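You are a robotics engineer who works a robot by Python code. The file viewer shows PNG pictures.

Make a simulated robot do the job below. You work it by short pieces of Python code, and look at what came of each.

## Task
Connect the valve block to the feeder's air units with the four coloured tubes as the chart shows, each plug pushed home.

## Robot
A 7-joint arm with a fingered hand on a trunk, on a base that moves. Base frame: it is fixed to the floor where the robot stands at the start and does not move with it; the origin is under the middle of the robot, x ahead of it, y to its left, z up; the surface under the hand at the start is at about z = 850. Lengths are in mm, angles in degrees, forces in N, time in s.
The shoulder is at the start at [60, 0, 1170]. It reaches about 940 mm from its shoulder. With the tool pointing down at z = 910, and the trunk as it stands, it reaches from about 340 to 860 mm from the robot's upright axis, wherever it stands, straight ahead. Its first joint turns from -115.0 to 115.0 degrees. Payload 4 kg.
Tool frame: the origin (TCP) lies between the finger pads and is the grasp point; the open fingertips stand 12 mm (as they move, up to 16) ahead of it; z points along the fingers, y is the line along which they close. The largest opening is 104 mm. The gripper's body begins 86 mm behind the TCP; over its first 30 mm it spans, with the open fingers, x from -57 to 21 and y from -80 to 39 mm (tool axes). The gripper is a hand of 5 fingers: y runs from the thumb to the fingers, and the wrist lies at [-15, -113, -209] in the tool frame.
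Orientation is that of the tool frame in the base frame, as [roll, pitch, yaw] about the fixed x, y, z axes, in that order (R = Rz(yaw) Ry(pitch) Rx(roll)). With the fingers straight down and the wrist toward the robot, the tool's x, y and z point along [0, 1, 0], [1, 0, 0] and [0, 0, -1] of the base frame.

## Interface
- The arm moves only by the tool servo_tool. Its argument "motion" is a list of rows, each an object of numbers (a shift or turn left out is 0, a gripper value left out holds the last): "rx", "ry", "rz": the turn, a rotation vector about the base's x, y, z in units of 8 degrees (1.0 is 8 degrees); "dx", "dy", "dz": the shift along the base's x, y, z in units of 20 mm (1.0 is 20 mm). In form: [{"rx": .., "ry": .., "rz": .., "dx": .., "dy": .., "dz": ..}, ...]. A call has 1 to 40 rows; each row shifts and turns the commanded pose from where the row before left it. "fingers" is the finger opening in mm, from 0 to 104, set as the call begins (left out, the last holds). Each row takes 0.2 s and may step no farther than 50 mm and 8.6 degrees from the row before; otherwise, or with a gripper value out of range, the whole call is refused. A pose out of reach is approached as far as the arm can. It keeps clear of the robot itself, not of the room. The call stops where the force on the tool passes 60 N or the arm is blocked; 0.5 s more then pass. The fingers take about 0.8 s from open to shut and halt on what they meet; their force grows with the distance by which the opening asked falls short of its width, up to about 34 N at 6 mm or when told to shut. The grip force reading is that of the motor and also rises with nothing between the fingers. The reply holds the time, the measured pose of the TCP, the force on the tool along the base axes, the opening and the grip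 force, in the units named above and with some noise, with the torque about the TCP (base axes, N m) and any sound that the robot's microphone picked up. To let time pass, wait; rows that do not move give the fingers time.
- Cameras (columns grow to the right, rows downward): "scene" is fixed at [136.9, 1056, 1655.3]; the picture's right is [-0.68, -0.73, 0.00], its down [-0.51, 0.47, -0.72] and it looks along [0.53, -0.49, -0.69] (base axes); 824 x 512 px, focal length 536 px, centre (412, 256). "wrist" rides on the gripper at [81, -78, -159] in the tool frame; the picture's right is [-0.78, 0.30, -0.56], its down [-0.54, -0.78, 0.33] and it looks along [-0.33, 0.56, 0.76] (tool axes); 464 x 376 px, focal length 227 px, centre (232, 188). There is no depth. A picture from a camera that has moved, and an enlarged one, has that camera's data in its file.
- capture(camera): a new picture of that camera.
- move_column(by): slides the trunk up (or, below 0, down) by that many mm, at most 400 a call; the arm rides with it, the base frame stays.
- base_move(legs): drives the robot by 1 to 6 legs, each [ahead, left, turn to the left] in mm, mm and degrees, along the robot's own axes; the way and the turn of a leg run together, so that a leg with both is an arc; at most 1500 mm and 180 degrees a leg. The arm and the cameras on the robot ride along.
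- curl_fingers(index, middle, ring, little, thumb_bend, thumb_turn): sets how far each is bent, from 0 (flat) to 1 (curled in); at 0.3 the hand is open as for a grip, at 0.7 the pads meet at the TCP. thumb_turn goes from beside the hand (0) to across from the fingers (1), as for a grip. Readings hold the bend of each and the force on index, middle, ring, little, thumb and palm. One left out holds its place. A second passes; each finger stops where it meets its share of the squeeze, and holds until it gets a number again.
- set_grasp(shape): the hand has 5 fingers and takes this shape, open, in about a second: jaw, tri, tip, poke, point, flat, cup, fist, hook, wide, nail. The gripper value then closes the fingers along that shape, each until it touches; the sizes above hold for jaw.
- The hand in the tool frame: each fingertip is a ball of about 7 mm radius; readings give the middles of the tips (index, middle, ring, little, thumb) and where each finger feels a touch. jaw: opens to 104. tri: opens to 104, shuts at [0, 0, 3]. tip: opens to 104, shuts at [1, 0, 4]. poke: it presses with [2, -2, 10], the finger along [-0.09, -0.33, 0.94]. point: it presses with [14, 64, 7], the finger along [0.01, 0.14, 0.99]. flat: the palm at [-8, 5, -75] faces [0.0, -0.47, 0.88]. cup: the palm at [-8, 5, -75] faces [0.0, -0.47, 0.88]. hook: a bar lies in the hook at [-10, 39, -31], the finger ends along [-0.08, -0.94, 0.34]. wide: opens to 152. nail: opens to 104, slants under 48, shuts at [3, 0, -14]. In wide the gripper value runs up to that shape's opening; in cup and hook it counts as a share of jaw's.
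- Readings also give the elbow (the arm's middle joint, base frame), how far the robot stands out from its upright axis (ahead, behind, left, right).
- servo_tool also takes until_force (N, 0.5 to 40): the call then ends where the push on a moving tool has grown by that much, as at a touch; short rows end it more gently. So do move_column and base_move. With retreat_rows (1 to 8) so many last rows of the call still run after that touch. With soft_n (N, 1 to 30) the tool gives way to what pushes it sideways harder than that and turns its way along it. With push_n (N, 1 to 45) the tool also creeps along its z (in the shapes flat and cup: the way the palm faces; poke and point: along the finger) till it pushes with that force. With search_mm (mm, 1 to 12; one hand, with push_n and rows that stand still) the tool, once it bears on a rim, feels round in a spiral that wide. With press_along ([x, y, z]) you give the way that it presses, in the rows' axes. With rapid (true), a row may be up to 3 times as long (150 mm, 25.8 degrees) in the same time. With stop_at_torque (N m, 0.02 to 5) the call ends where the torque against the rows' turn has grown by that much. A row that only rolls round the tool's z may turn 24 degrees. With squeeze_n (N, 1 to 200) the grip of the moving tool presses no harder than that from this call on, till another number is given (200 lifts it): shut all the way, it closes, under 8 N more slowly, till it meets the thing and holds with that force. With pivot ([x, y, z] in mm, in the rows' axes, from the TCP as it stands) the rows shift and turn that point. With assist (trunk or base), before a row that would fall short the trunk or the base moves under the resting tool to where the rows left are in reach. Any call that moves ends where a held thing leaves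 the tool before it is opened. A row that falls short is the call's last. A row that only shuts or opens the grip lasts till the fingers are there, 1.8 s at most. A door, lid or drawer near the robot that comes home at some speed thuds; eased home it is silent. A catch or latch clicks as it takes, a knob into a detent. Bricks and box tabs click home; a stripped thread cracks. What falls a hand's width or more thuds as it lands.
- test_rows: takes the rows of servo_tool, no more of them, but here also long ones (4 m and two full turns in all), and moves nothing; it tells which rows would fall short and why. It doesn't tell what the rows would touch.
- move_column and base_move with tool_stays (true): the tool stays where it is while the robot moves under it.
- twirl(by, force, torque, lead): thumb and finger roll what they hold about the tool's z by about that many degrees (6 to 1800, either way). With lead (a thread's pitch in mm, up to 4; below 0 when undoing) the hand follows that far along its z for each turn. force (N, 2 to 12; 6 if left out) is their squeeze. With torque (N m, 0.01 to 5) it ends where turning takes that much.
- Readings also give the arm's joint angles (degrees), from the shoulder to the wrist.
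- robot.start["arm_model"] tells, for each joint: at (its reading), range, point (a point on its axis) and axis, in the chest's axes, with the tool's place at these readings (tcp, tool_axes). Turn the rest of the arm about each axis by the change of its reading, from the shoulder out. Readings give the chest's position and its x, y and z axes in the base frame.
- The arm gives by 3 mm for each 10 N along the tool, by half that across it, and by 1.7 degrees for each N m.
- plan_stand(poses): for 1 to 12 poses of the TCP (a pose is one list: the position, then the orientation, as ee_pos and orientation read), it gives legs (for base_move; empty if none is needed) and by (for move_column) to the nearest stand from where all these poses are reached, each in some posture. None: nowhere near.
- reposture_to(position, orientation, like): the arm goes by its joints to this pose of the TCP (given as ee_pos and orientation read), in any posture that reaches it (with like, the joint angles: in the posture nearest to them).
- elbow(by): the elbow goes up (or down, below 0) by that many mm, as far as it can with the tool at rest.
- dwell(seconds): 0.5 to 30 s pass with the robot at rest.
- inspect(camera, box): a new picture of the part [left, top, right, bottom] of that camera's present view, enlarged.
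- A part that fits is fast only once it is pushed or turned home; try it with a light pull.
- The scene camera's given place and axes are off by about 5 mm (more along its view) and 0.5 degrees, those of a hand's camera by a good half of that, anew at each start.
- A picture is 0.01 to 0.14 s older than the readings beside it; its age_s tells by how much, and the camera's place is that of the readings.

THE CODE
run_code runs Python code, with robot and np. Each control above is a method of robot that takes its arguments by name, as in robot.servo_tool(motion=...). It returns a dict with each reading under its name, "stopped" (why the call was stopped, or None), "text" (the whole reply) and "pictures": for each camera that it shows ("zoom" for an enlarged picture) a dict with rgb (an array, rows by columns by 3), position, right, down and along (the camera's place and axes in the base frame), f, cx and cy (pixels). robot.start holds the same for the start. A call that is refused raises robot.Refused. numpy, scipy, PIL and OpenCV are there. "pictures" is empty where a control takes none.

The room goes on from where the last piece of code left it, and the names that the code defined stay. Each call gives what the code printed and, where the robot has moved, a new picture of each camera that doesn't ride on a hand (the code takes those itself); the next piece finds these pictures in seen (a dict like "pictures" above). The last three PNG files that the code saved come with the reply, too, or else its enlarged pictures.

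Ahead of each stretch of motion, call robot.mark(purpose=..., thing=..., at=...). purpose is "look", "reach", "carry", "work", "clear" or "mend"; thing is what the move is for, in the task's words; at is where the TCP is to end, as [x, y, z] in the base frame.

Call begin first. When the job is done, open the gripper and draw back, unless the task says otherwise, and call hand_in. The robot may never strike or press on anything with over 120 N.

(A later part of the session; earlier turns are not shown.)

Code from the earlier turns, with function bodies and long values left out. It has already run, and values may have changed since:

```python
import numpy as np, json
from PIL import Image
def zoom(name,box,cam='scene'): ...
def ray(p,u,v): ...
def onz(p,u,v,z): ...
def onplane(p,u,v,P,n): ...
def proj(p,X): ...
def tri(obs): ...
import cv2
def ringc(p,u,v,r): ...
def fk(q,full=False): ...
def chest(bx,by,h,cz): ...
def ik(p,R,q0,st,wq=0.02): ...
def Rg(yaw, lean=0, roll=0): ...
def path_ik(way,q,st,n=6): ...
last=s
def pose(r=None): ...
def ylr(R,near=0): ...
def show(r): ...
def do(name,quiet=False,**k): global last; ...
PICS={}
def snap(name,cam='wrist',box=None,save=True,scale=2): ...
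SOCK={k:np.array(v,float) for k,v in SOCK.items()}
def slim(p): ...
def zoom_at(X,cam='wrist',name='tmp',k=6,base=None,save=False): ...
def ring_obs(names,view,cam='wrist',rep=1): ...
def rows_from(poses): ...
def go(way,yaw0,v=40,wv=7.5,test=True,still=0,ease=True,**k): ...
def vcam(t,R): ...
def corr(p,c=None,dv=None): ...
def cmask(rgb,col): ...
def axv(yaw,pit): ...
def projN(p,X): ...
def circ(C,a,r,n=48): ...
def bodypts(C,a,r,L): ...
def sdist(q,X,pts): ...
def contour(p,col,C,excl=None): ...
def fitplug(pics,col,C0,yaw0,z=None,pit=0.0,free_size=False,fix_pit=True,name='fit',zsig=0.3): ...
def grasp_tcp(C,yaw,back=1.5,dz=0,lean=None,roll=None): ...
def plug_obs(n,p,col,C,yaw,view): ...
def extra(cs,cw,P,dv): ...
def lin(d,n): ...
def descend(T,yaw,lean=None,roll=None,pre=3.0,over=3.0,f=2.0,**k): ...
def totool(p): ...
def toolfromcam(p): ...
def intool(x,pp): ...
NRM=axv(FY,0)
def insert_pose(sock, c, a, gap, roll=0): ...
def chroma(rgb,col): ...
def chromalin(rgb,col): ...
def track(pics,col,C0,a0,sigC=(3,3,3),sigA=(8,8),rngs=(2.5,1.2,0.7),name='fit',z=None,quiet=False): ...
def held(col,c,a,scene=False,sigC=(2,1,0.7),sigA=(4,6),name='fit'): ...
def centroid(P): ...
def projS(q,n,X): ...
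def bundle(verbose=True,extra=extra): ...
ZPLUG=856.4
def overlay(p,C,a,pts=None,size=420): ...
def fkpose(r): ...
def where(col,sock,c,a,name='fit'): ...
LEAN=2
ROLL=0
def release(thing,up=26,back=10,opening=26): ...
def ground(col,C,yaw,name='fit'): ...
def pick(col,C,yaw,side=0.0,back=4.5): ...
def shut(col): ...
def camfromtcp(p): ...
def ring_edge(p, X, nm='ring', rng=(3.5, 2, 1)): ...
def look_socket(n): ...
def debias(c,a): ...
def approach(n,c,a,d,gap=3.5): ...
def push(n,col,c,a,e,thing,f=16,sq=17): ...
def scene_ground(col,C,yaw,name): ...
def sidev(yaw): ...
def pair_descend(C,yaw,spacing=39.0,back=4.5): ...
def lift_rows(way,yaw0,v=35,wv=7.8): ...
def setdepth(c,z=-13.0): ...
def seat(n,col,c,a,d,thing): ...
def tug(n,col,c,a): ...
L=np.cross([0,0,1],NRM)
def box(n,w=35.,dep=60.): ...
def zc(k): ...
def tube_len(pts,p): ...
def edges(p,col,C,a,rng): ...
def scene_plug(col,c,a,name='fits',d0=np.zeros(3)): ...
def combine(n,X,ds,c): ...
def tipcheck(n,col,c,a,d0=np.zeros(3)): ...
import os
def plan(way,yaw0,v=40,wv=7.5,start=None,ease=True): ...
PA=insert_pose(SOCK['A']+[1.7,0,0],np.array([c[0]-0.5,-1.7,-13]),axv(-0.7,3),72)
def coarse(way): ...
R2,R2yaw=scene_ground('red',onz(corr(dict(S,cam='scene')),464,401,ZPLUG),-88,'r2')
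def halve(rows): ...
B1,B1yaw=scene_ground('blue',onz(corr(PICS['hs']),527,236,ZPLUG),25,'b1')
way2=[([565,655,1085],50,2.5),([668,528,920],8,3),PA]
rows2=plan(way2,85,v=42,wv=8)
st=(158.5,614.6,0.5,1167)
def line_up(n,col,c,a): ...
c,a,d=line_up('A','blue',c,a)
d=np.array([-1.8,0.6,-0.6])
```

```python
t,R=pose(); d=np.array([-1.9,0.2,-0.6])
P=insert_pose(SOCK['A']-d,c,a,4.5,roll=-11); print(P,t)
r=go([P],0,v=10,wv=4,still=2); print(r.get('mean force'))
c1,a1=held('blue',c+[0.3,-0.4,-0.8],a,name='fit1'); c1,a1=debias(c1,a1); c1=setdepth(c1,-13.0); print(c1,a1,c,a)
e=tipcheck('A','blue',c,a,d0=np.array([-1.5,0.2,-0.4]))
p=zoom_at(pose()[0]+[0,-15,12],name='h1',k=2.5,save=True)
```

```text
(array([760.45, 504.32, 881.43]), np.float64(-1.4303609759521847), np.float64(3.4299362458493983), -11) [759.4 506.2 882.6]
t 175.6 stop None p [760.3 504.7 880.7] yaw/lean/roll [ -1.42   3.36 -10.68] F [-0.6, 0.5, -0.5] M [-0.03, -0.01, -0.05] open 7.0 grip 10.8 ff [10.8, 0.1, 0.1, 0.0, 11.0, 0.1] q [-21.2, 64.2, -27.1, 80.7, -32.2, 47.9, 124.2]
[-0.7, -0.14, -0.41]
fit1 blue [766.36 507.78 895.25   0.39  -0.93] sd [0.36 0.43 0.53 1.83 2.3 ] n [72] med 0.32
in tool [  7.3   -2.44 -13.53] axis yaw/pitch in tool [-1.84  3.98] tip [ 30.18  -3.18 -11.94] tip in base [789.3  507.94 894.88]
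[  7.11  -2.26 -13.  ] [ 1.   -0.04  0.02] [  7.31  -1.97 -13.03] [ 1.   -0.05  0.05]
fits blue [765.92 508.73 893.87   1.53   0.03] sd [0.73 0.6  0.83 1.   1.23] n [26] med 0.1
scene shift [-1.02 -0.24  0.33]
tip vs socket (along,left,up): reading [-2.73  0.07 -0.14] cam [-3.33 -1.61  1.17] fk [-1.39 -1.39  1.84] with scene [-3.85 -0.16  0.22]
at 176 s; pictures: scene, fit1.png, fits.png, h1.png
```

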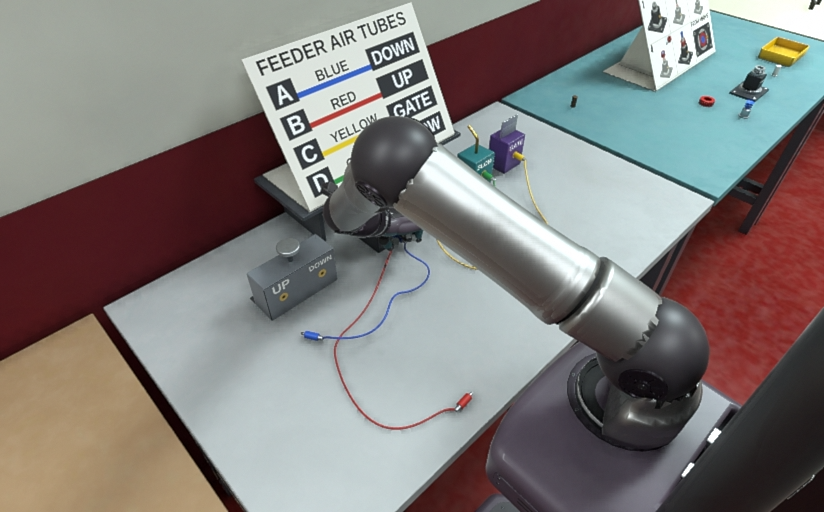

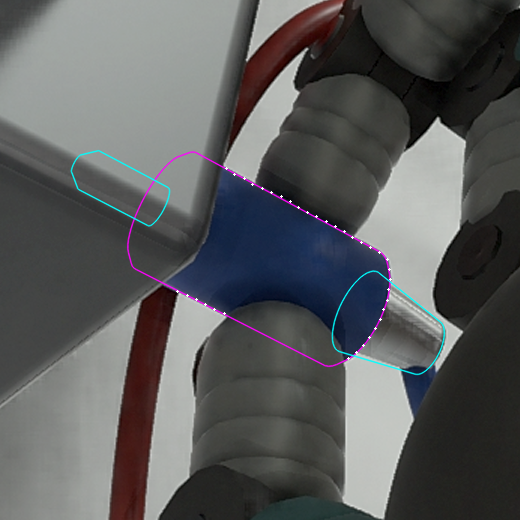

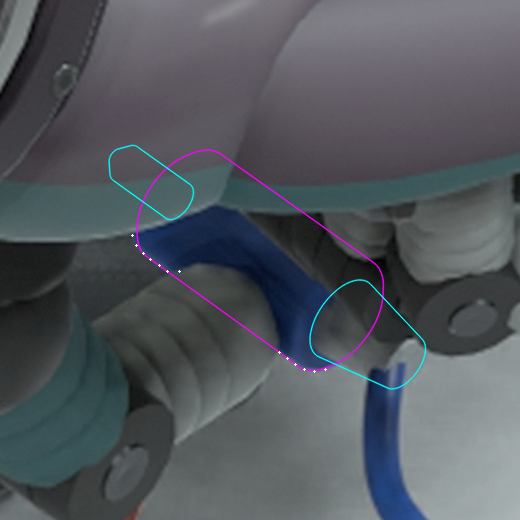

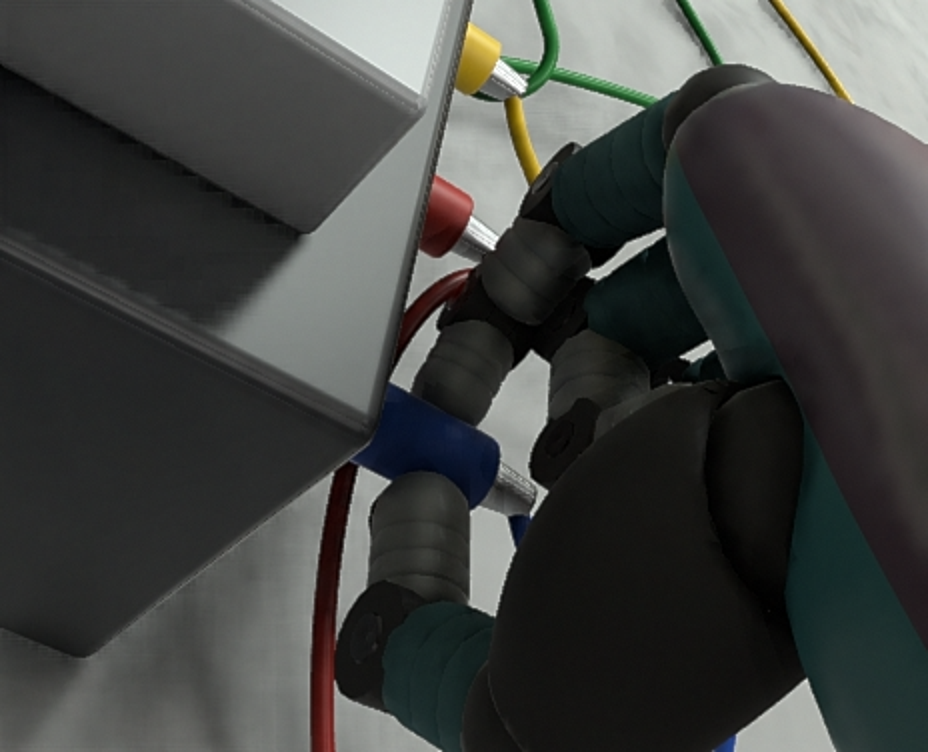

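```python
e=np.array([-3.8,-0.9,0.45])
r=push('A','blue',c,a,e,'blue tube, first plug into A',f=18,sq=19)
if r.get('heard'): r=tug('A','blue',c,a)
```

```text
t 179.3 stop stopped in row 15: the force on the tool changed by as much as was asked; the commanded pose now lies on the row's line, as far along as the tool got p [774.2 503.5 881.2] yaw/lean/roll [ -1.64   3.36 -10.98] F [-7.2, -0.7, 0.1] M [0.02, -0.12, 0.0] open 7.0 grip 18.9 ff [19.1, 0.0, 0.1, 0.0, 18.2, 0.0] q [-20.3, 65.7, -26.9, 77.2, -31.4, 49.6, 122.8]
moved [13.9 -1.2  0.5] heard None []
fits blue [776.57 507.59 893.99   4.58  -2.18] sd [0.56 0.42 0.57 1.38 1.53] n [32] med 0.36
fitw blue [778.56 507.41 893.69   1.87  -0.63] sd [1.89 0.5  0.45 1.81 1.87] n [7] med 0.12
body front vs face (along, left, up): scene [-3.09 -1.52  0.33] wrist [-1.11 -1.75  0.03] by tcp [-0.4  -1.96  0.64] in tool [  5.75  -1.3  -13.28]
at 179 s; pictures: scene, fits.png, fitw.png
```

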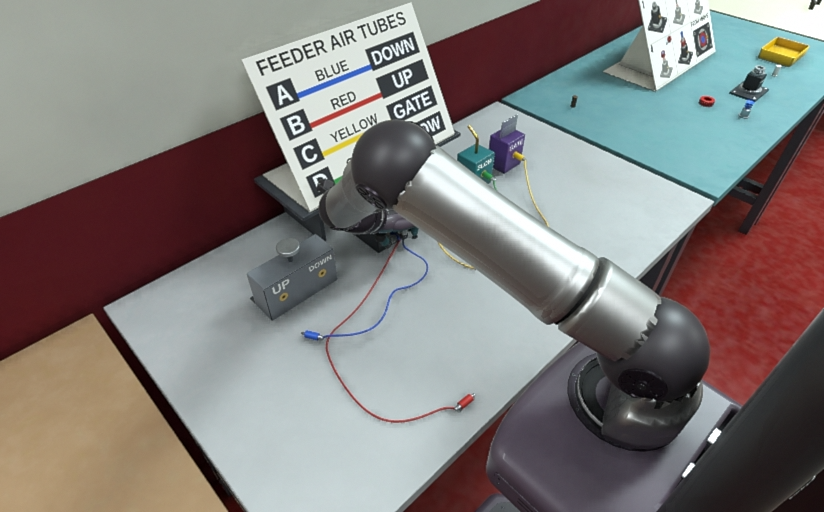

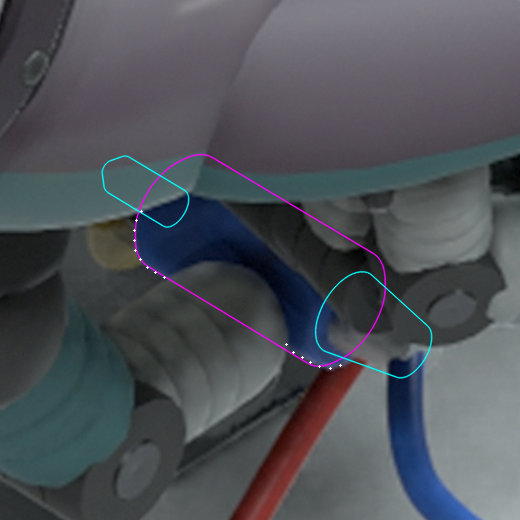

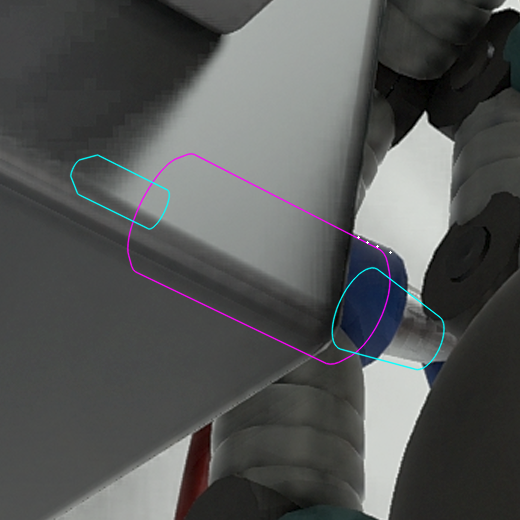

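```python
t0=pose()[0]
rows=lin(L*1.5-NRM*1.0+[0,0,-0.2],1)+[dict(dx=0.0)]+lin(NRM*14,11)
r=do('servo_tool',motion=rows,until_force=13,squeeze_n=22,fingers=0)
print(pose()[0]-t0,r.get('heard'),r['fingertips'],r.get('touch'))
c=np.array([3.8,-1.6,-13.1]); where('blue',SOCK['A'],c,a)
if r.get('heard'): r=tug('A','blue',c+[1.5,0,0],a)
```

```text
t 182.5 stop stopped in row 13: the force on the tool changed by as much as was asked; the commanded pose now lies on the row's line, as far along as the tool got p [777.6 504.4 881.3] yaw/lean/roll [ -1.85   3.36 -11.18] F [-7.2, -1.6, -0.2] M [0.01, -0.17, -0.02] open 6.2 grip 22.4 ff [21.2, 0.0, 0.0, 0.0, 20.0, 0.0] q [-20.3, 66.4, -27.0, 75.8, -31.0, 50.6, 122.5]
[3.4 0.9 0.1] snap [[3.7, 9.3, -13.5], [-9.0, -1.6, -58.7], [-25.8, -4.1, -66.1], [-37.0, -4.9, -69.9], [-0.8, -11.7, -15.8]] [[3.2, 6.1, -14.2], None, None, None, [0.0, -7.3, -16.3]]
fits blue [779.71 508.6  893.9    3.28  -0.96] sd [0.57 0.41 0.57 1.3  1.55] n [32] med 0.32
Traceback (most recent call last):
  File "code38", line 5, in where
    tw,Rw=toolfromcam(pw); y=track([pw],col,tw+Rw@c,Rw@a,sigC=(3,0.7,0.5),sigA=(2,2),name=name+'w')
                             ~~~~~^^^^^^^^^^^^^^^^^^^^^^^^^^^^^^^^^^^^^^^^^^^^^^^^^^^^^^^^^^^^^^^^^
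  File "code32", line 38, in track
    R=least_squares(g,x); x=R.x
  File "code32", line 36, in g
    r=f(y); fs=rng*1.2; r=np.sign(r)*fs*np.sqrt(np.log1p((r/fs)**2))
  File "code32", line 34, in f
    return np.concatenate(r)
           ~~~~~~~~~~~~~~^^^
ValueError: need at least one array to concatenate
at 182 s; pictures: scene, fits.png
```

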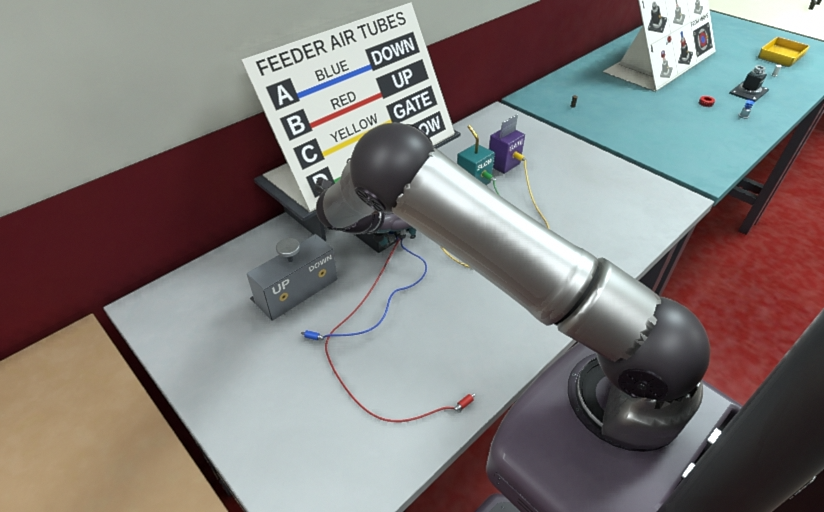

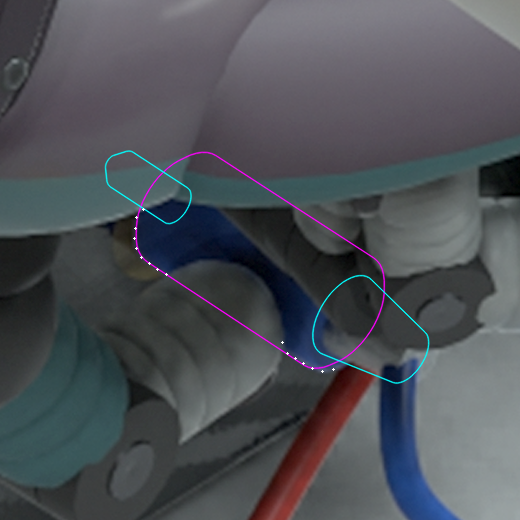

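```python
_where=where
def where(*a_,**k_):
    try: return _where(*a_,**k_)
    except Exception as ex: print('fit failed',ex)
r=tug('A','blue',c+[2,0,0],a)
B1,B1yaw=scene_ground('blue',B1,B1yaw,'b1')
ps=zoom_at(B1+[-10,-20,0],'scene',name='hs',k=5,save=False); q=corr(ps); im=ps['rgb'].copy()
xh=axv(B1yaw,0); yh=sidev(B1yaw); C=B1-xh*4.5; C[2]=851
fp=np.array([C+xh*8+yh*44,C-xh*8+yh*44,C-xh*9-yh*52,C+xh*9-yh*52])
cv2.polylines(im,[(projN(q,fp)*8).astype(np.int32)],True,(255,255,0),1,cv2.LINE_AA,3); Image.fromarray(im).save('fp.png')
```

```text
t 183.8 stop None p [775.6 505.4 882.4] yaw/lean/roll [ -1.44   3.26 -11.28] F [1.3, -1.8, -1.4] M [0.02, 0.01, -0.08] open 6.2 grip 21.9 ff [21.9, 0.0, 0.1, 0.0, 19.5, 0.0] q [-20.7, 66.0, -27.2, 76.7, -31.2, 50.0, 122.7]
pull 5.055726339990088 [0.84, -3.06, -0.99] None
fits blue [779.07 509.98 894.81   1.92  -0.03] sd [0.58 0.41 0.57 1.23 1.54] n [28] med 0.12
fit failed need at least one array to concatenate
b1 blue [702.51 779.07 856.4   32.13   0.  ] sd [0.12 0.09 0.01 0.35 0.01] n [122] med 0.08
at 184 s; pictures: scene, fits.png, b1.png, fp.png
```

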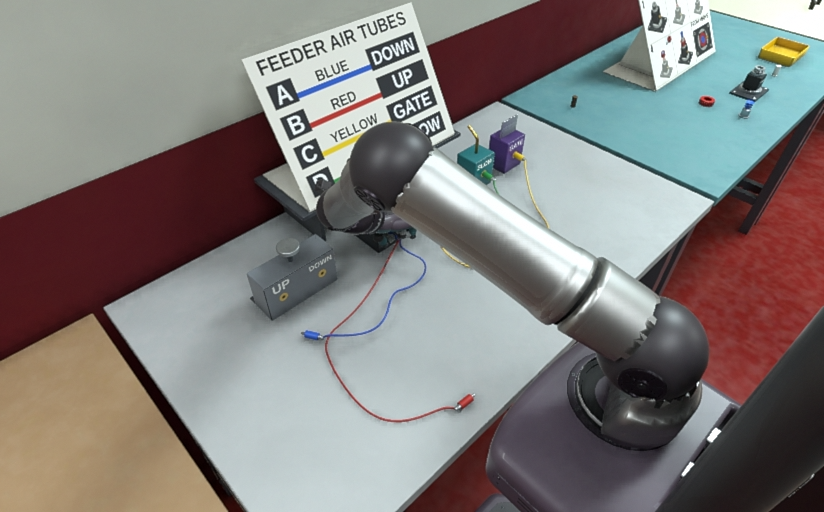

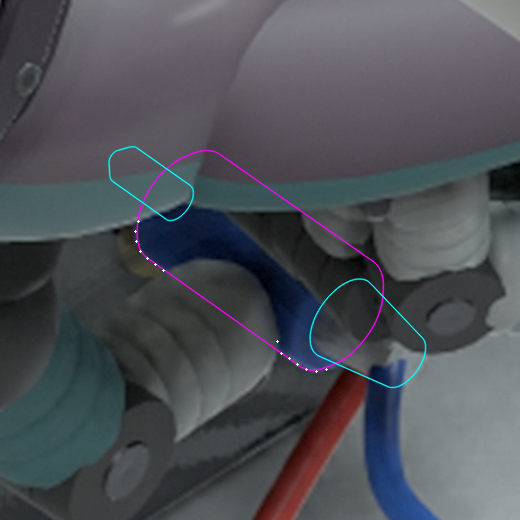

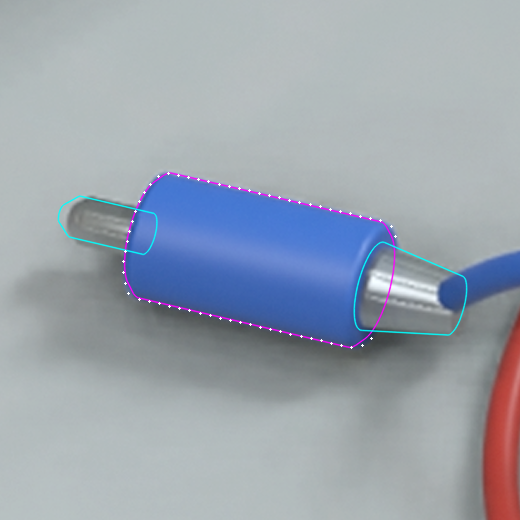

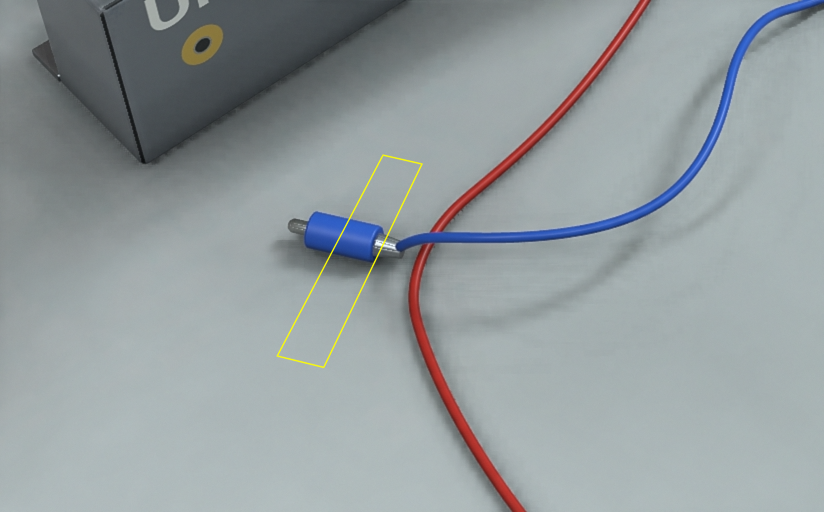

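```python
r=do('servo_tool',motion=lin(-NRM*2.0-L*1.0,1)+[dict(dx=0.0)]*3); print(r.get('mean force'),r.get('heard'))
t,R=pose(); ps=zoom_at(t+R@c,'scene',name='hs',k=12)
x=track([ps],'blue',SOCK['A']-NRM*13,NRM,sigC=(3,0.7,0.7),sigA=(2,2),name='fits'); print('front vs face',(x[:3]-SOCK['A'])@NRM+13)
if (x[:3]-SOCK['A'])@NRM+13>-1.5:
    up=-R[:,2]; e_=t+up*26-NRM*10
    robot.mark(purpose='clear',thing='blue tube, first plug',at=[float(v) for v in e_])
    r=do('servo_tool',motion=[dict(dx=0.0)]*2+lin(up*8-NRM*2,1)+lin(up*18-NRM*8,1),fingers=21)
    T=grasp_tcp(B1+[2.5,-1,0],B1yaw,back=4.5,dz=24)
    way=[([722,570,925],4,2.5,-7),(T+[0,-22,26],B1yaw-3,2,0),(T,B1yaw,LEAN,ROLL)]
    t_=go(way,0,v=42,wv=7.8,test='only')
    if 'every row' in t_['text']:
        robot.mark(purpose='reach',thing='blue tube, second plug',at=[float(v) for v in T-[0,0,24]])
        r=go(way,0,v=42,wv=7.8,fingers=25); print(r['fingertips'])
        B1n,B1yaw=ground('blue',B1+[2.5,-1,0],B1yaw,'b1')
        p=zoom_at(pose()[0]+[0,0,0],name='h1',k=2.5,save=True)
        p=zoom_at(SOCK['B'],'scene',name='hs',k=6,save=True)
```

```text
t 184.8 stop None p [775.3 505.2 882.8] yaw/lean/roll [ -1.34   3.26 -11.28] F [5.4, -1.1, -0.4] M [0.04, 0.12, -0.09] open 6.2 grip 21.6 ff [22.2, 0.0, 0.0, 0.1, 20.0, 0.1] q [-20.8, 65.8, -27.2, 77.1, -31.2, 49.8, 122.7]
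[5.2, -2.07, -1.26] None
fits blue [780.03 508.98 893.84   2.69  -0.38] sd [0.57 0.41 0.57 1.25 1.52] n [29] med 0.23
front vs face 0.4022619855533094
t 187.6 stop None p [762.9 508.2 907.2] yaw/lean/roll [ -1.36   3.37 -11.28] F [0.8, -0.5, -0.3] M [0.02, 0.0, 0.01] open 21.7 grip 0.0 ff [0.1, 0.1, 0.1, 0.0, 0.0, 0.0] q [-22.6, 61.6, -28.2, 81.3, -31.5, 49.9, 122.2]
TEST 9 every row is in reach
fingertips at the last pose, as now bent (base frame): [[710.0, 761.0, 880.0], [688.0, 773.0, 914.0], [673.0, 767.0, 920.0], [662.0, 761.0, 927.0], [691.0, 791.0, 881.0]]
t 189.9 stop None p [698.1 776.5 867.9] yaw/lean/roll [32.   1.8  0.1] F [0.0, 0.4, 0.5] M [-0.06, 0.01, 0.02] open 24.3 grip 0.0 ff [0.0, 0.0, 0.1, 0.0, 0.1, 0.0] q [-44.6, 55.9, -19.3, 93.5, -36.3, 37.4, 122.6]
[[1.6, 18.6, -14.1], [-9.1, -3.7, -48.1], [-24.6, -7.3, -54.6], [-36.5, -7.6, -62.2], [2.0, -20.2, -15.3]]
b1 blue [703.08 778.17 856.53  32.58   0.  ] sd [0.08 0.18 0.28 0.18 0.01] n [129] med 0.22
by tcp [705.01 778.99 855.77]
at 190 s; pictures: scene, b1.png, h1.png, hs.png
```

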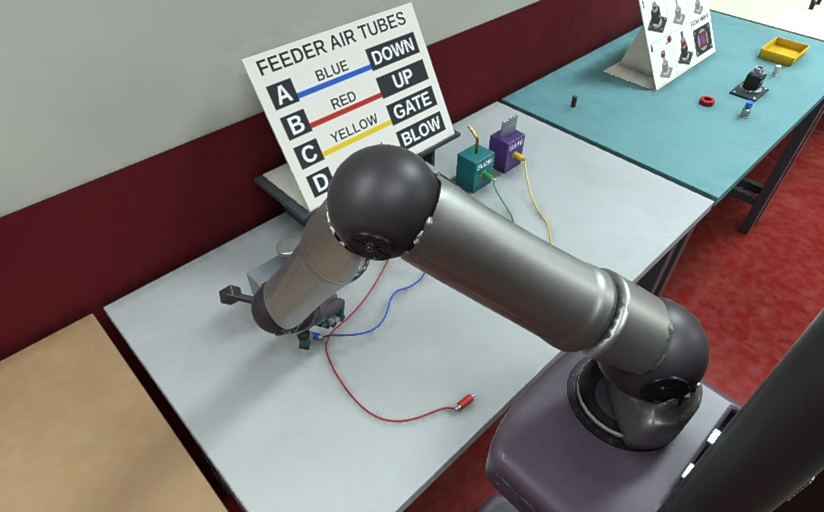

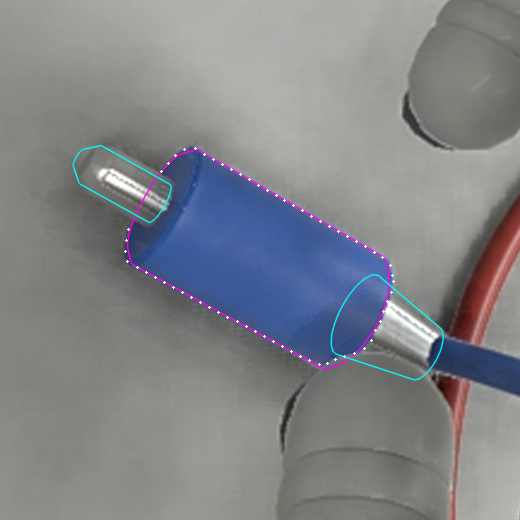

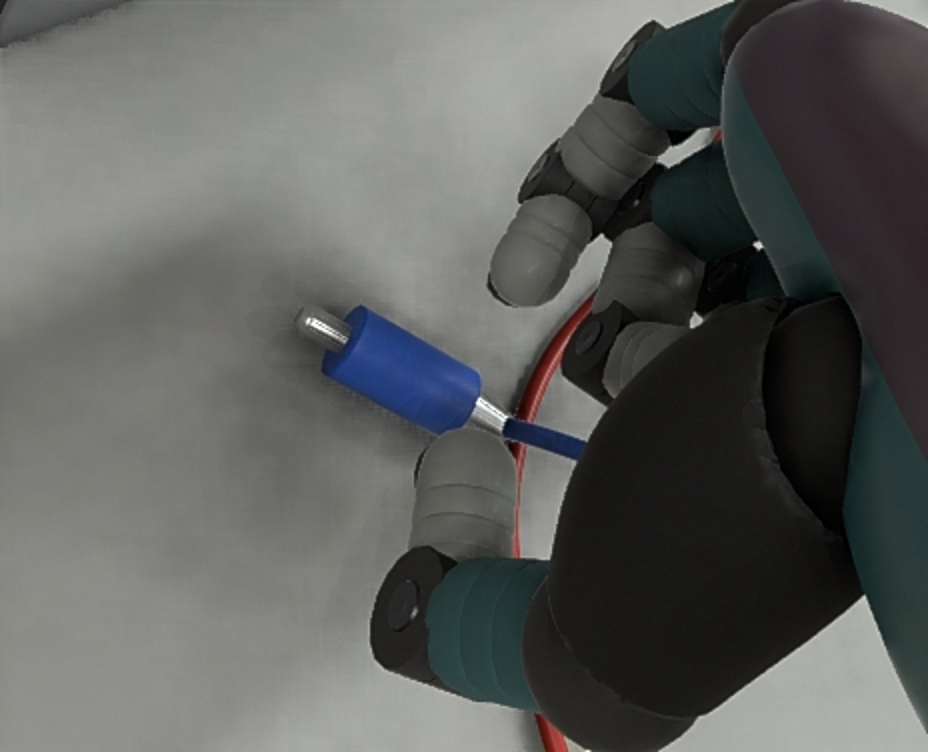

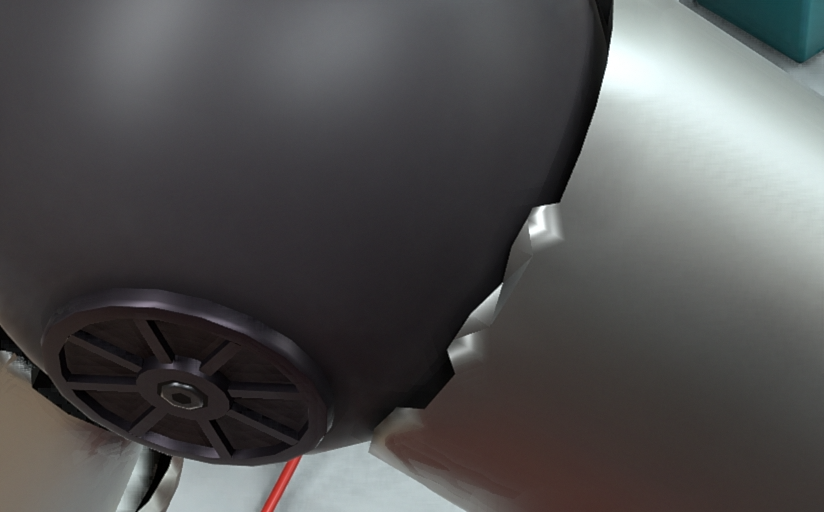

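```python
res=pick('blue',B1n,B1yaw)
if res:
    c,a=res
    PD=insert_pose(SOCK['DOWN']+[1.8,0,0],np.array([c[0]-0.5,-1.9,-13]),axv(-1,3),72); print(PD)
    t0=pose()[0]
    rows=lift_rows([(t0+[-3,-18,33],25,2.2),PD],32,v=30)
    print(len(rows),robot.test_rows(motion=rows)['text'])
```

```text
t 192.4 stop stopped in row 10: the force on the tool changed by as much as was asked; the commanded pose now lies on the row's line, as far along as the tool got p [701.9 772.8 843.5] yaw/lean/roll [32.6  2.3  0. ] F [0.2, 1.2, 2.1] M [-0.03, -0.01, -0.03] open 24.9 grip 0.0 ff [1.6, 0.1, 0.0, 0.0, 0.0, 0.0] q [-44.0, 59.4, -19.2, 92.3, -37.7, 34.8, 124.8]
aim [700.25 774.53 842.52] [[5.4, 15.7, -6.3], None, None, None, None]
t 194.8 stop None p [702.9 773.5 843.3] yaw/lean/roll [32.5  2.2  0.1] F [-1.8, -1.1, 2.5] M [-0.01, -0.06, -0.04] open 8.6 grip 7.6 ff [10.4, 0.1, 0.0, 0.0, 7.7, 0.0] q [-44.1, 59.4, -19.3, 92.4, -37.8, 34.7, 125.0]
[[2.7, 9.6, -14.1], [-7.9, -2.2, -58.2], [-24.7, -4.5, -65.5], [-36.7, -6.2, -70.2], [3.0, -14.6, -15.2]] [[3.6, 8.0, -12.1], None, None, None, [2.7, -8.1, -15.2]]
fit blue [703.21 778.34 858.02  34.44  -0.23] sd [0.07 0.23 0.31 0.38 0.49] n [106] med 0.2
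in tool [  6.97  -2.72 -14.46] [-1.87  2.42]
(array([689.37, 685.66, 880.41]), np.float64(0.3213706041322286), np.float64(3.000456149167278), 0)
8 every row is in reach
fingertips at the last pose, as now bent (base frame): [[690.0, 676.0, 893.0], [677.0, 688.0, 936.0], [659.0, 690.0, 943.0], [647.0, 691.0, 947.0], [690.0, 700.0, 894.0]]
at 195 s; pictures: scene, fit.png
```

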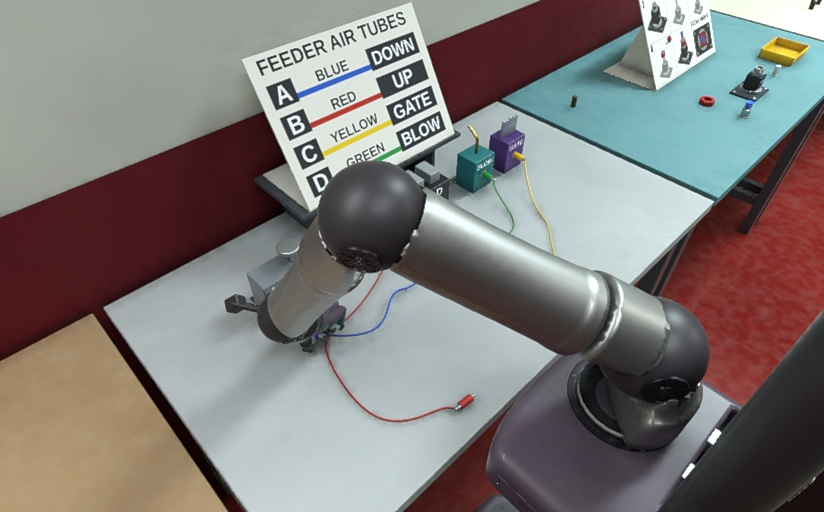

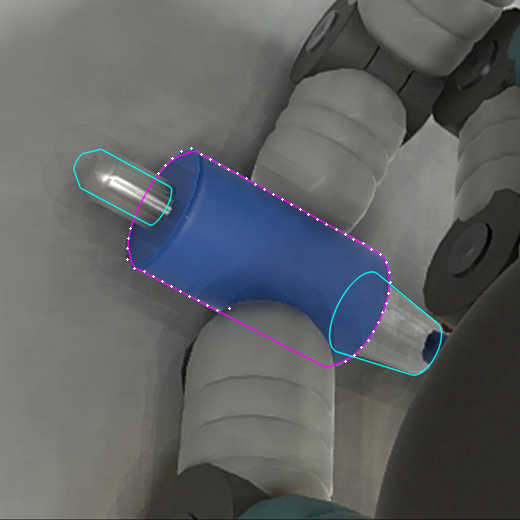

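```python
robot.mark(purpose='carry',thing='blue tube, second plug to DOWN',at=[771,687.5,880])
r=do('servo_tool',motion=rows,squeeze_n=11,fingers=0)
def line_up(n,col,c,a):
    c1,a1=held(col,np.array([c[0]-0.3,-2.1,-13.7]),axv(-0.5,4),name='fit1'); c1,a1=debias(c1,a1); c1=setdepth(c1,0.7*-13.0+0.3*c1[2]); print('plug',c1,a1)
    X=look_socket(n)
    try: ds=scene_plug(col,c1,a1,d0=-(X-SOCK[n]))
    except Exception as ex: print('scene fit failed'); ds=None
    d=combine(n,X,ds,c1); return c1,a1,d
c,a,d=line_up('DOWN','blue',c,a); print(pose()[0]-PD[0])
```

```text
t 196.9 stop None p [688.9 686.6 878.7] yaw/lean/roll [ 0.8  2.8 -0.1] F [-0.1, -0.3, 0.3] M [-0.03, 0.01, 0.02] open 6.9 grip 10.9 ff [10.0, 0.0, 0.0, 0.1, 10.0, 0.1] q [-36.8, 55.8, -21.0, 91.4, -23.5, 49.9, 130.8]
fit1 blue [693.05 688.7  894.31   4.28  -2.01] sd [0.21 0.26 0.47 1.18 2.28] n [104] med 0.21
in tool [  7.12  -2.75 -13.73] axis yaw/pitch in tool [-3.46  4.74] tip [ 29.95  -4.13 -11.83] tip in base [715.92 690.41 893.5 ]
plug [  6.76  -2.4  -12.88] [ 1.   -0.07  0.03]
DOWN by tcp [2.43 0.29 0.  ] by cam [ 0.44 -1.16  0.  ]
fits blue [692.92 688.89 892.15   5.79   1.03] sd [0.73 0.48 0.92 1.16 1.33] n [29] med 0.23
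scene shift [-2.07 -0.22  0.25]
delta [-2.19 -0.26  0.03]
[-0.47  0.94 -1.71]
at 197 s; pictures: scene, fit1.png, ring.png, fits.png
```

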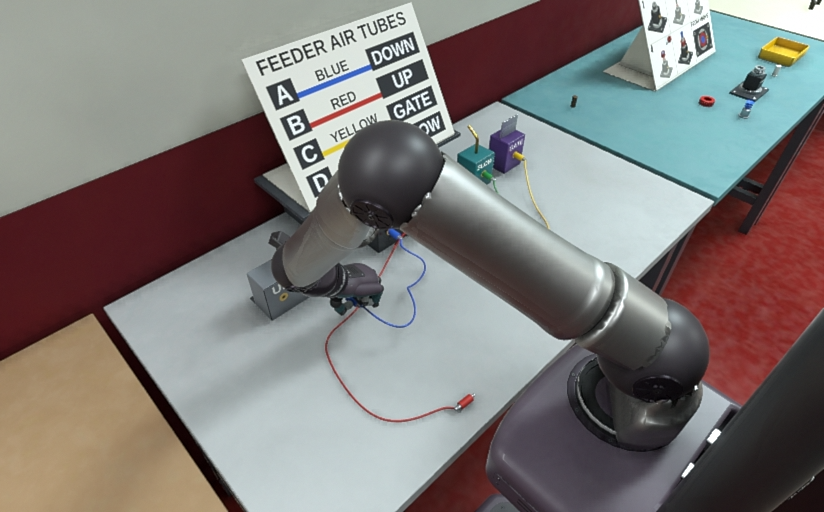

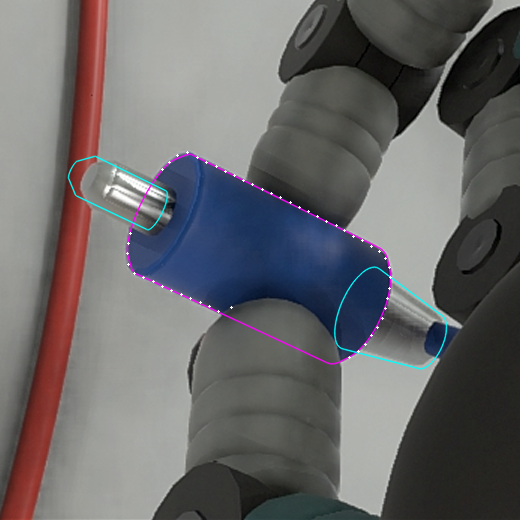

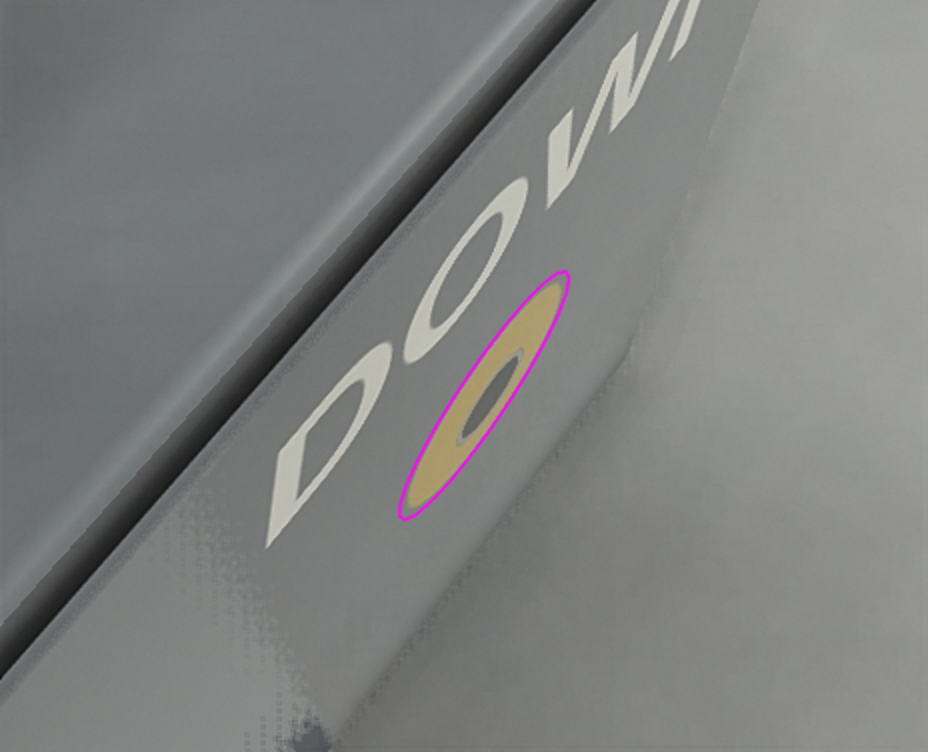

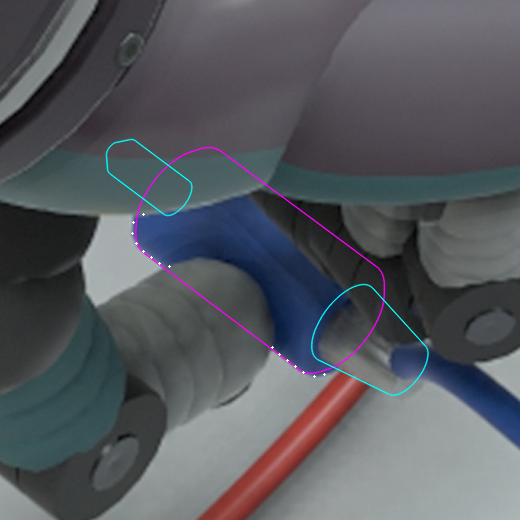

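```python
def pitch_cands(col,c,a,pitches,pw=None):
    t,R=pose(); pw=pw or zoom_at(t+R@(c+a*8),name='hw',k=6); tw,Rw=toolfromcam(pw); q=corr(pw); ims=[]; out=[]
    yw=np.degrees(np.arctan2(a[1],a[0]))
    for pt in pitches:
        x=track([pw],col,tw+Rw@c,Rw@axv(yw,pt),sigC=(2,1,0.1),sigA=(6,0.05),name='tmp',quiet=True,rngs=(1.5,0.7)); cc,aa=intool(x,pw); out.append((cc,aa))
        C,ax=x[:3],axv(x[3],x[4]); sc=pw['f']/((C-q['position'])@q['along']); u=proj(q,C+ax*15); size=440; k=size/(24*sc)
        im=cv2.warpAffine(pw['rgb'],np.array([[k,0,size/2-(u[0]-.5)*k-.5],[0,k,size/2-(u[1]-.5)*k-.5]]),(size,size),flags=cv2.INTER_CUBIC); im=(255*(im/255.)**0.65).astype(np.uint8).copy()
        T_=lambda P:(((P-u)*k+size/2-.5)*8).astype(np.int32)
        cv2.polylines(im,[T_(projN(q,circ(C+ax*12.4,ax,6.7)))],True,(255,0,255),1,cv2.LINE_AA,3)
        cv2.polylines(im,[cv2.convexHull(T_(projN(q,np.vstack([circ(C+ax*13,ax,2.25),circ(C+ax*21.5,ax,2.25),circ(C+ax*23,ax,1.0)]))))],True,(0,255,255),1,cv2.LINE_AA,3)
        cv2.putText(im,'%.0f'%pt,(5,20),0,.7,(255,255,0)); ims.append(im)
        print(pt,cc,np.degrees([np.arctan2(aa[1],aa[0]),np.arcsin(aa[2])]),'tip',cc+aa*22.95)
    return np.hstack(ims),out
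im,out=pitch_cands('blue',c,a,[3,-1,-5])
im2,_=pitch_cands('green',np.array([8.2,-2.4,-14.5]),axv(-1,2),[6,2,-2],pw=PICS['g1d']) if False else (None,None)
Image.fromarray(im).save('pc.png')
# the same overlay on a plug known to lie level on the table
pw=PICS['gw']; tw,Rw=toolfromcam(pw); x=track([pw],'blue',np.r_[703.08,778.17,ZPLUG],axv(32.6,0),sigC=(2,2,.1),sigA=(4,.01),name='tmp',quiet=True); cc,aa=intool(x,pw)
im2,_=pitch_cands('blue',cc,aa,[6,2,-2],pw=pw); Image.fromarray(im2).save('pc_ref.png'); os.remove('tmp.png')
```

```text
3 [  6.59  -2.31 -12.92] [-4.17  3.  ] tip [ 29.45  -3.98 -11.72]
-1 [  6.38  -2.26 -12.92] [-5.79 -1.01] tip [ 29.21  -4.58 -13.33]
-5 [  6.1   -2.25 -12.93] [-7.7  -5.03] tip [ 28.75  -5.31 -14.94]
6 [ 6.79  1.59 12.44] [-0.45  6.  ] tip [29.62  1.41 14.84]
2 [ 6.8   1.61 12.44] [-0.34  2.  ] tip [29.73  1.47 13.24]
-2 [ 6.72  1.61 12.44] [-2.31 -1.99] tip [29.64  0.69 11.64]
at 197 s; pictures: pc.png, pc_ref.png
```

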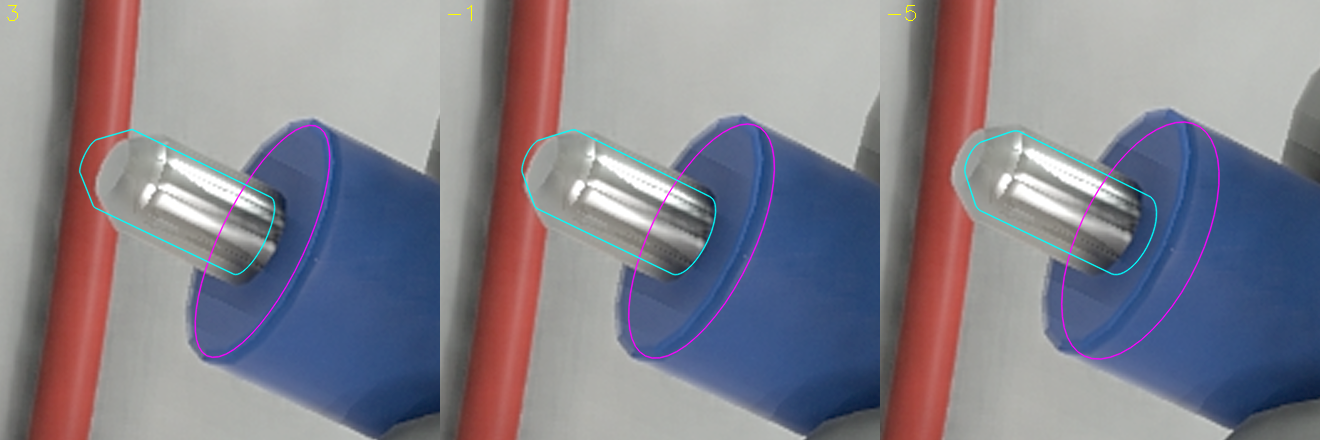

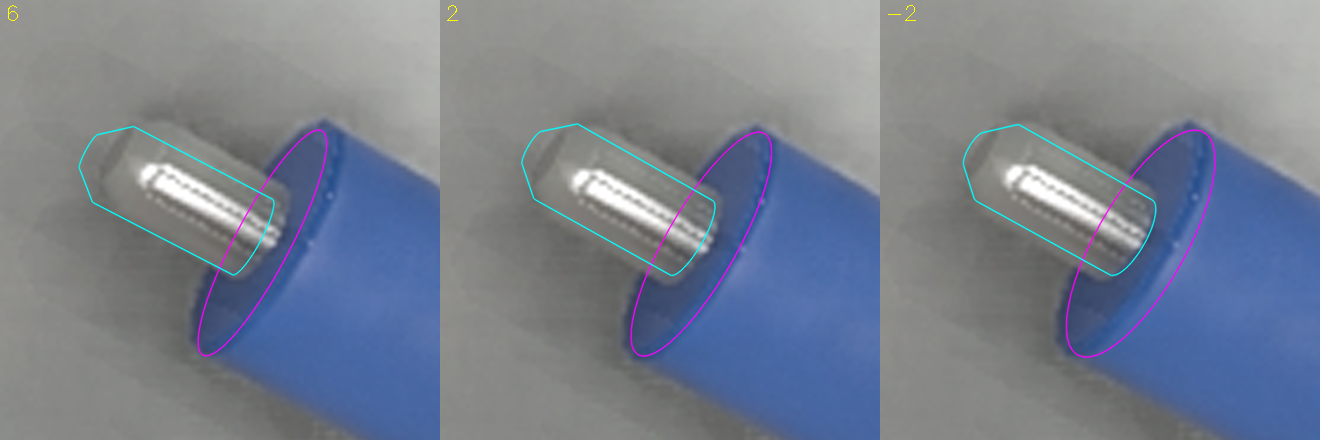

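```python
c=np.array([6.5,-2.3,-12.92]); a=axv(-4.7,1.4)
d=np.array([-2.2,-0.3,0.0])+np.array([0,-0.9,0.8])*0.7   # the command lies a little off the reading
r=approach('DOWN',c,a,d+[0,0.6,0.4],gap=4.5); e=tipcheck('DOWN','blue',c,a,d0=np.array([-1.8,-0.2,0]))
p=zoom_at(pose()[0]+[0,-15,12],name='h1',k=2.5,save=True)
```

```text
t 198.3 stop None p [755.  687.6 877.6] yaw/lean/roll [-3.39  1.7   0.3 ] F [0.6, -0.3, -0.4] M [0.01, -0.01, 0.0] open 6.9 grip 11.0 ff [10.0, 0.0, 0.0, 0.0, 10.0, 0.1] q [-29.5, 62.8, -18.1, 73.3, -20.8, 60.6, 126.1]
fits blue [759.77 688.62 891.35   1.85   0.51] sd [0.74 0.43 0.87 0.87 1.31] n [52] med 0.18
scene shift [-1.46 -0.84  0.63]
tip vs socket (along,left,up): reading [-4.08  0.3  -2.89] cam [-5.15 -0.9  -2.3 ] fk [-4.22 -1.93 -1.39] with scene [-5.68 -0.57 -2.21]
at 198 s; pictures: scene, fits.png, h1.png
```

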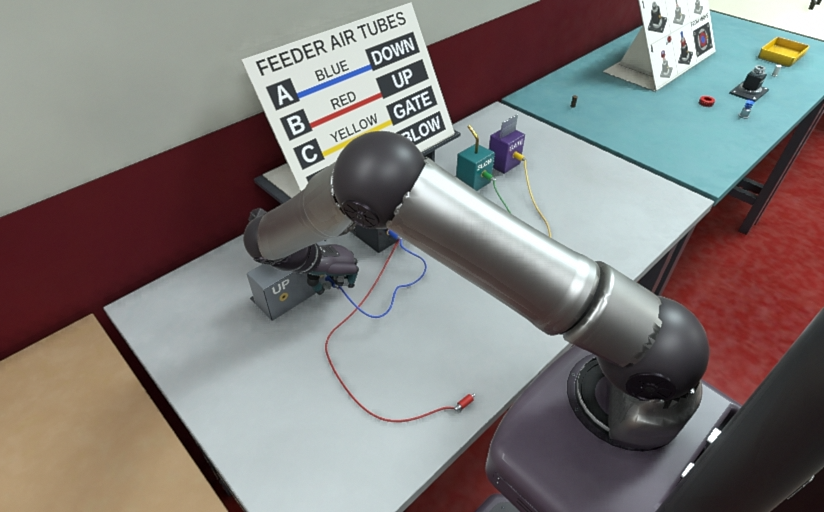

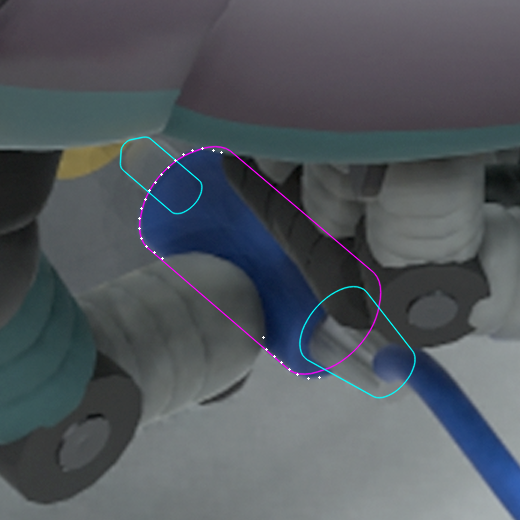

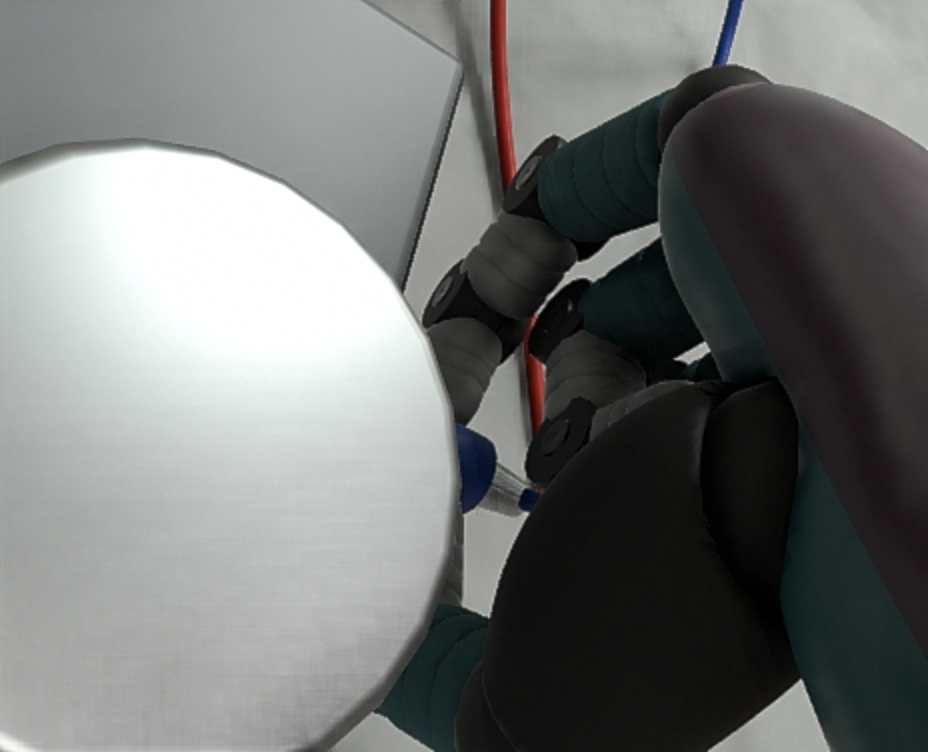

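```python
t0=pose()[0]; gap=5.5
robot.mark(purpose='work',thing='blue tube, second plug into DOWN',at=[float(v) for v in t0+NRM*15.5+[0,1,2]])
rows=lin(NRM*2+L*1.2+[0,0,2.1],2)+lin(NRM*(gap+20),15)
for i in (5,6,7,8): rows[i]['rz']=0.55/8; rows[i]['ry']=-0.3/8
r=do('servo_tool',motion=rows,until_force=18,squeeze_n=20,fingers=0)
print('moved',pose()[0]-t0,r.get('heard'),r['fingertips'],r.get('touch'))
def scene_where(n,col,c):
    t,R=pose(); ps=zoom_at(t+R@c,'scene',name='hs',k=12)
    x=track([ps],col,t+R@c+[-1.5,-0.5,0.3],NRM,sigC=(3,0.7,0.7),sigA=(2,2),name='fits'); e_=x[:3]-SOCK[n]
    tw,Rw=toolfromcam(snap('_w',save=False)); f=lambda e:np.array([e@NRM+13,e@L,e[2]])
    print('front vs face (along,left,up): scene',f(e_),'reading',f(t+R@c-SOCK[n]),'cam',f(tw+Rw@c-SOCK[n])); return f(e_)
e=scene_where('DOWN','blue',np.array([4.5,-1.9,-13]))
```

```text
t 202.4 stop stopped in row 17: the force on the tool changed by as much as was asked; the commanded pose now lies on the row's line, as far along as the tool got p [772.6 687.8 881.5] yaw/lean/roll [-1.71  2.8  -0.2 ] F [-5.7, 0.8, -0.7] M [-0.02, -0.09, -0.01] open 6.7 grip 20.3 ff [18.7, 0.0, 0.0, 0.0, 19.4, 0.0] q [-29.2, 64.2, -18.7, 70.1, -21.3, 60.6, 124.8]
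moved [17.6  0.2  3.9] snap [[3.8, 8.6, -14.8], [-7.9, -2.1, -58.9], [-24.9, -4.2, -65.9], [-36.7, -6.2, -70.2], [1.4, -12.5, -15.9]] [[3.6, 6.4, -14.2], None, None, None, [2.1, -7.6, -14.5]]
fits blue [775.11 689.82 894.69   1.71   0.63] sd [0.59 0.33 0.63 1.25 1.65] n [40] med 0.17
front vs face (along,left,up): scene [-0.14  0.34  0.95] reading [1.25 0.12 0.96] cam [0.58 0.33 1.25]
at 202 s; pictures: scene, fits.png
```

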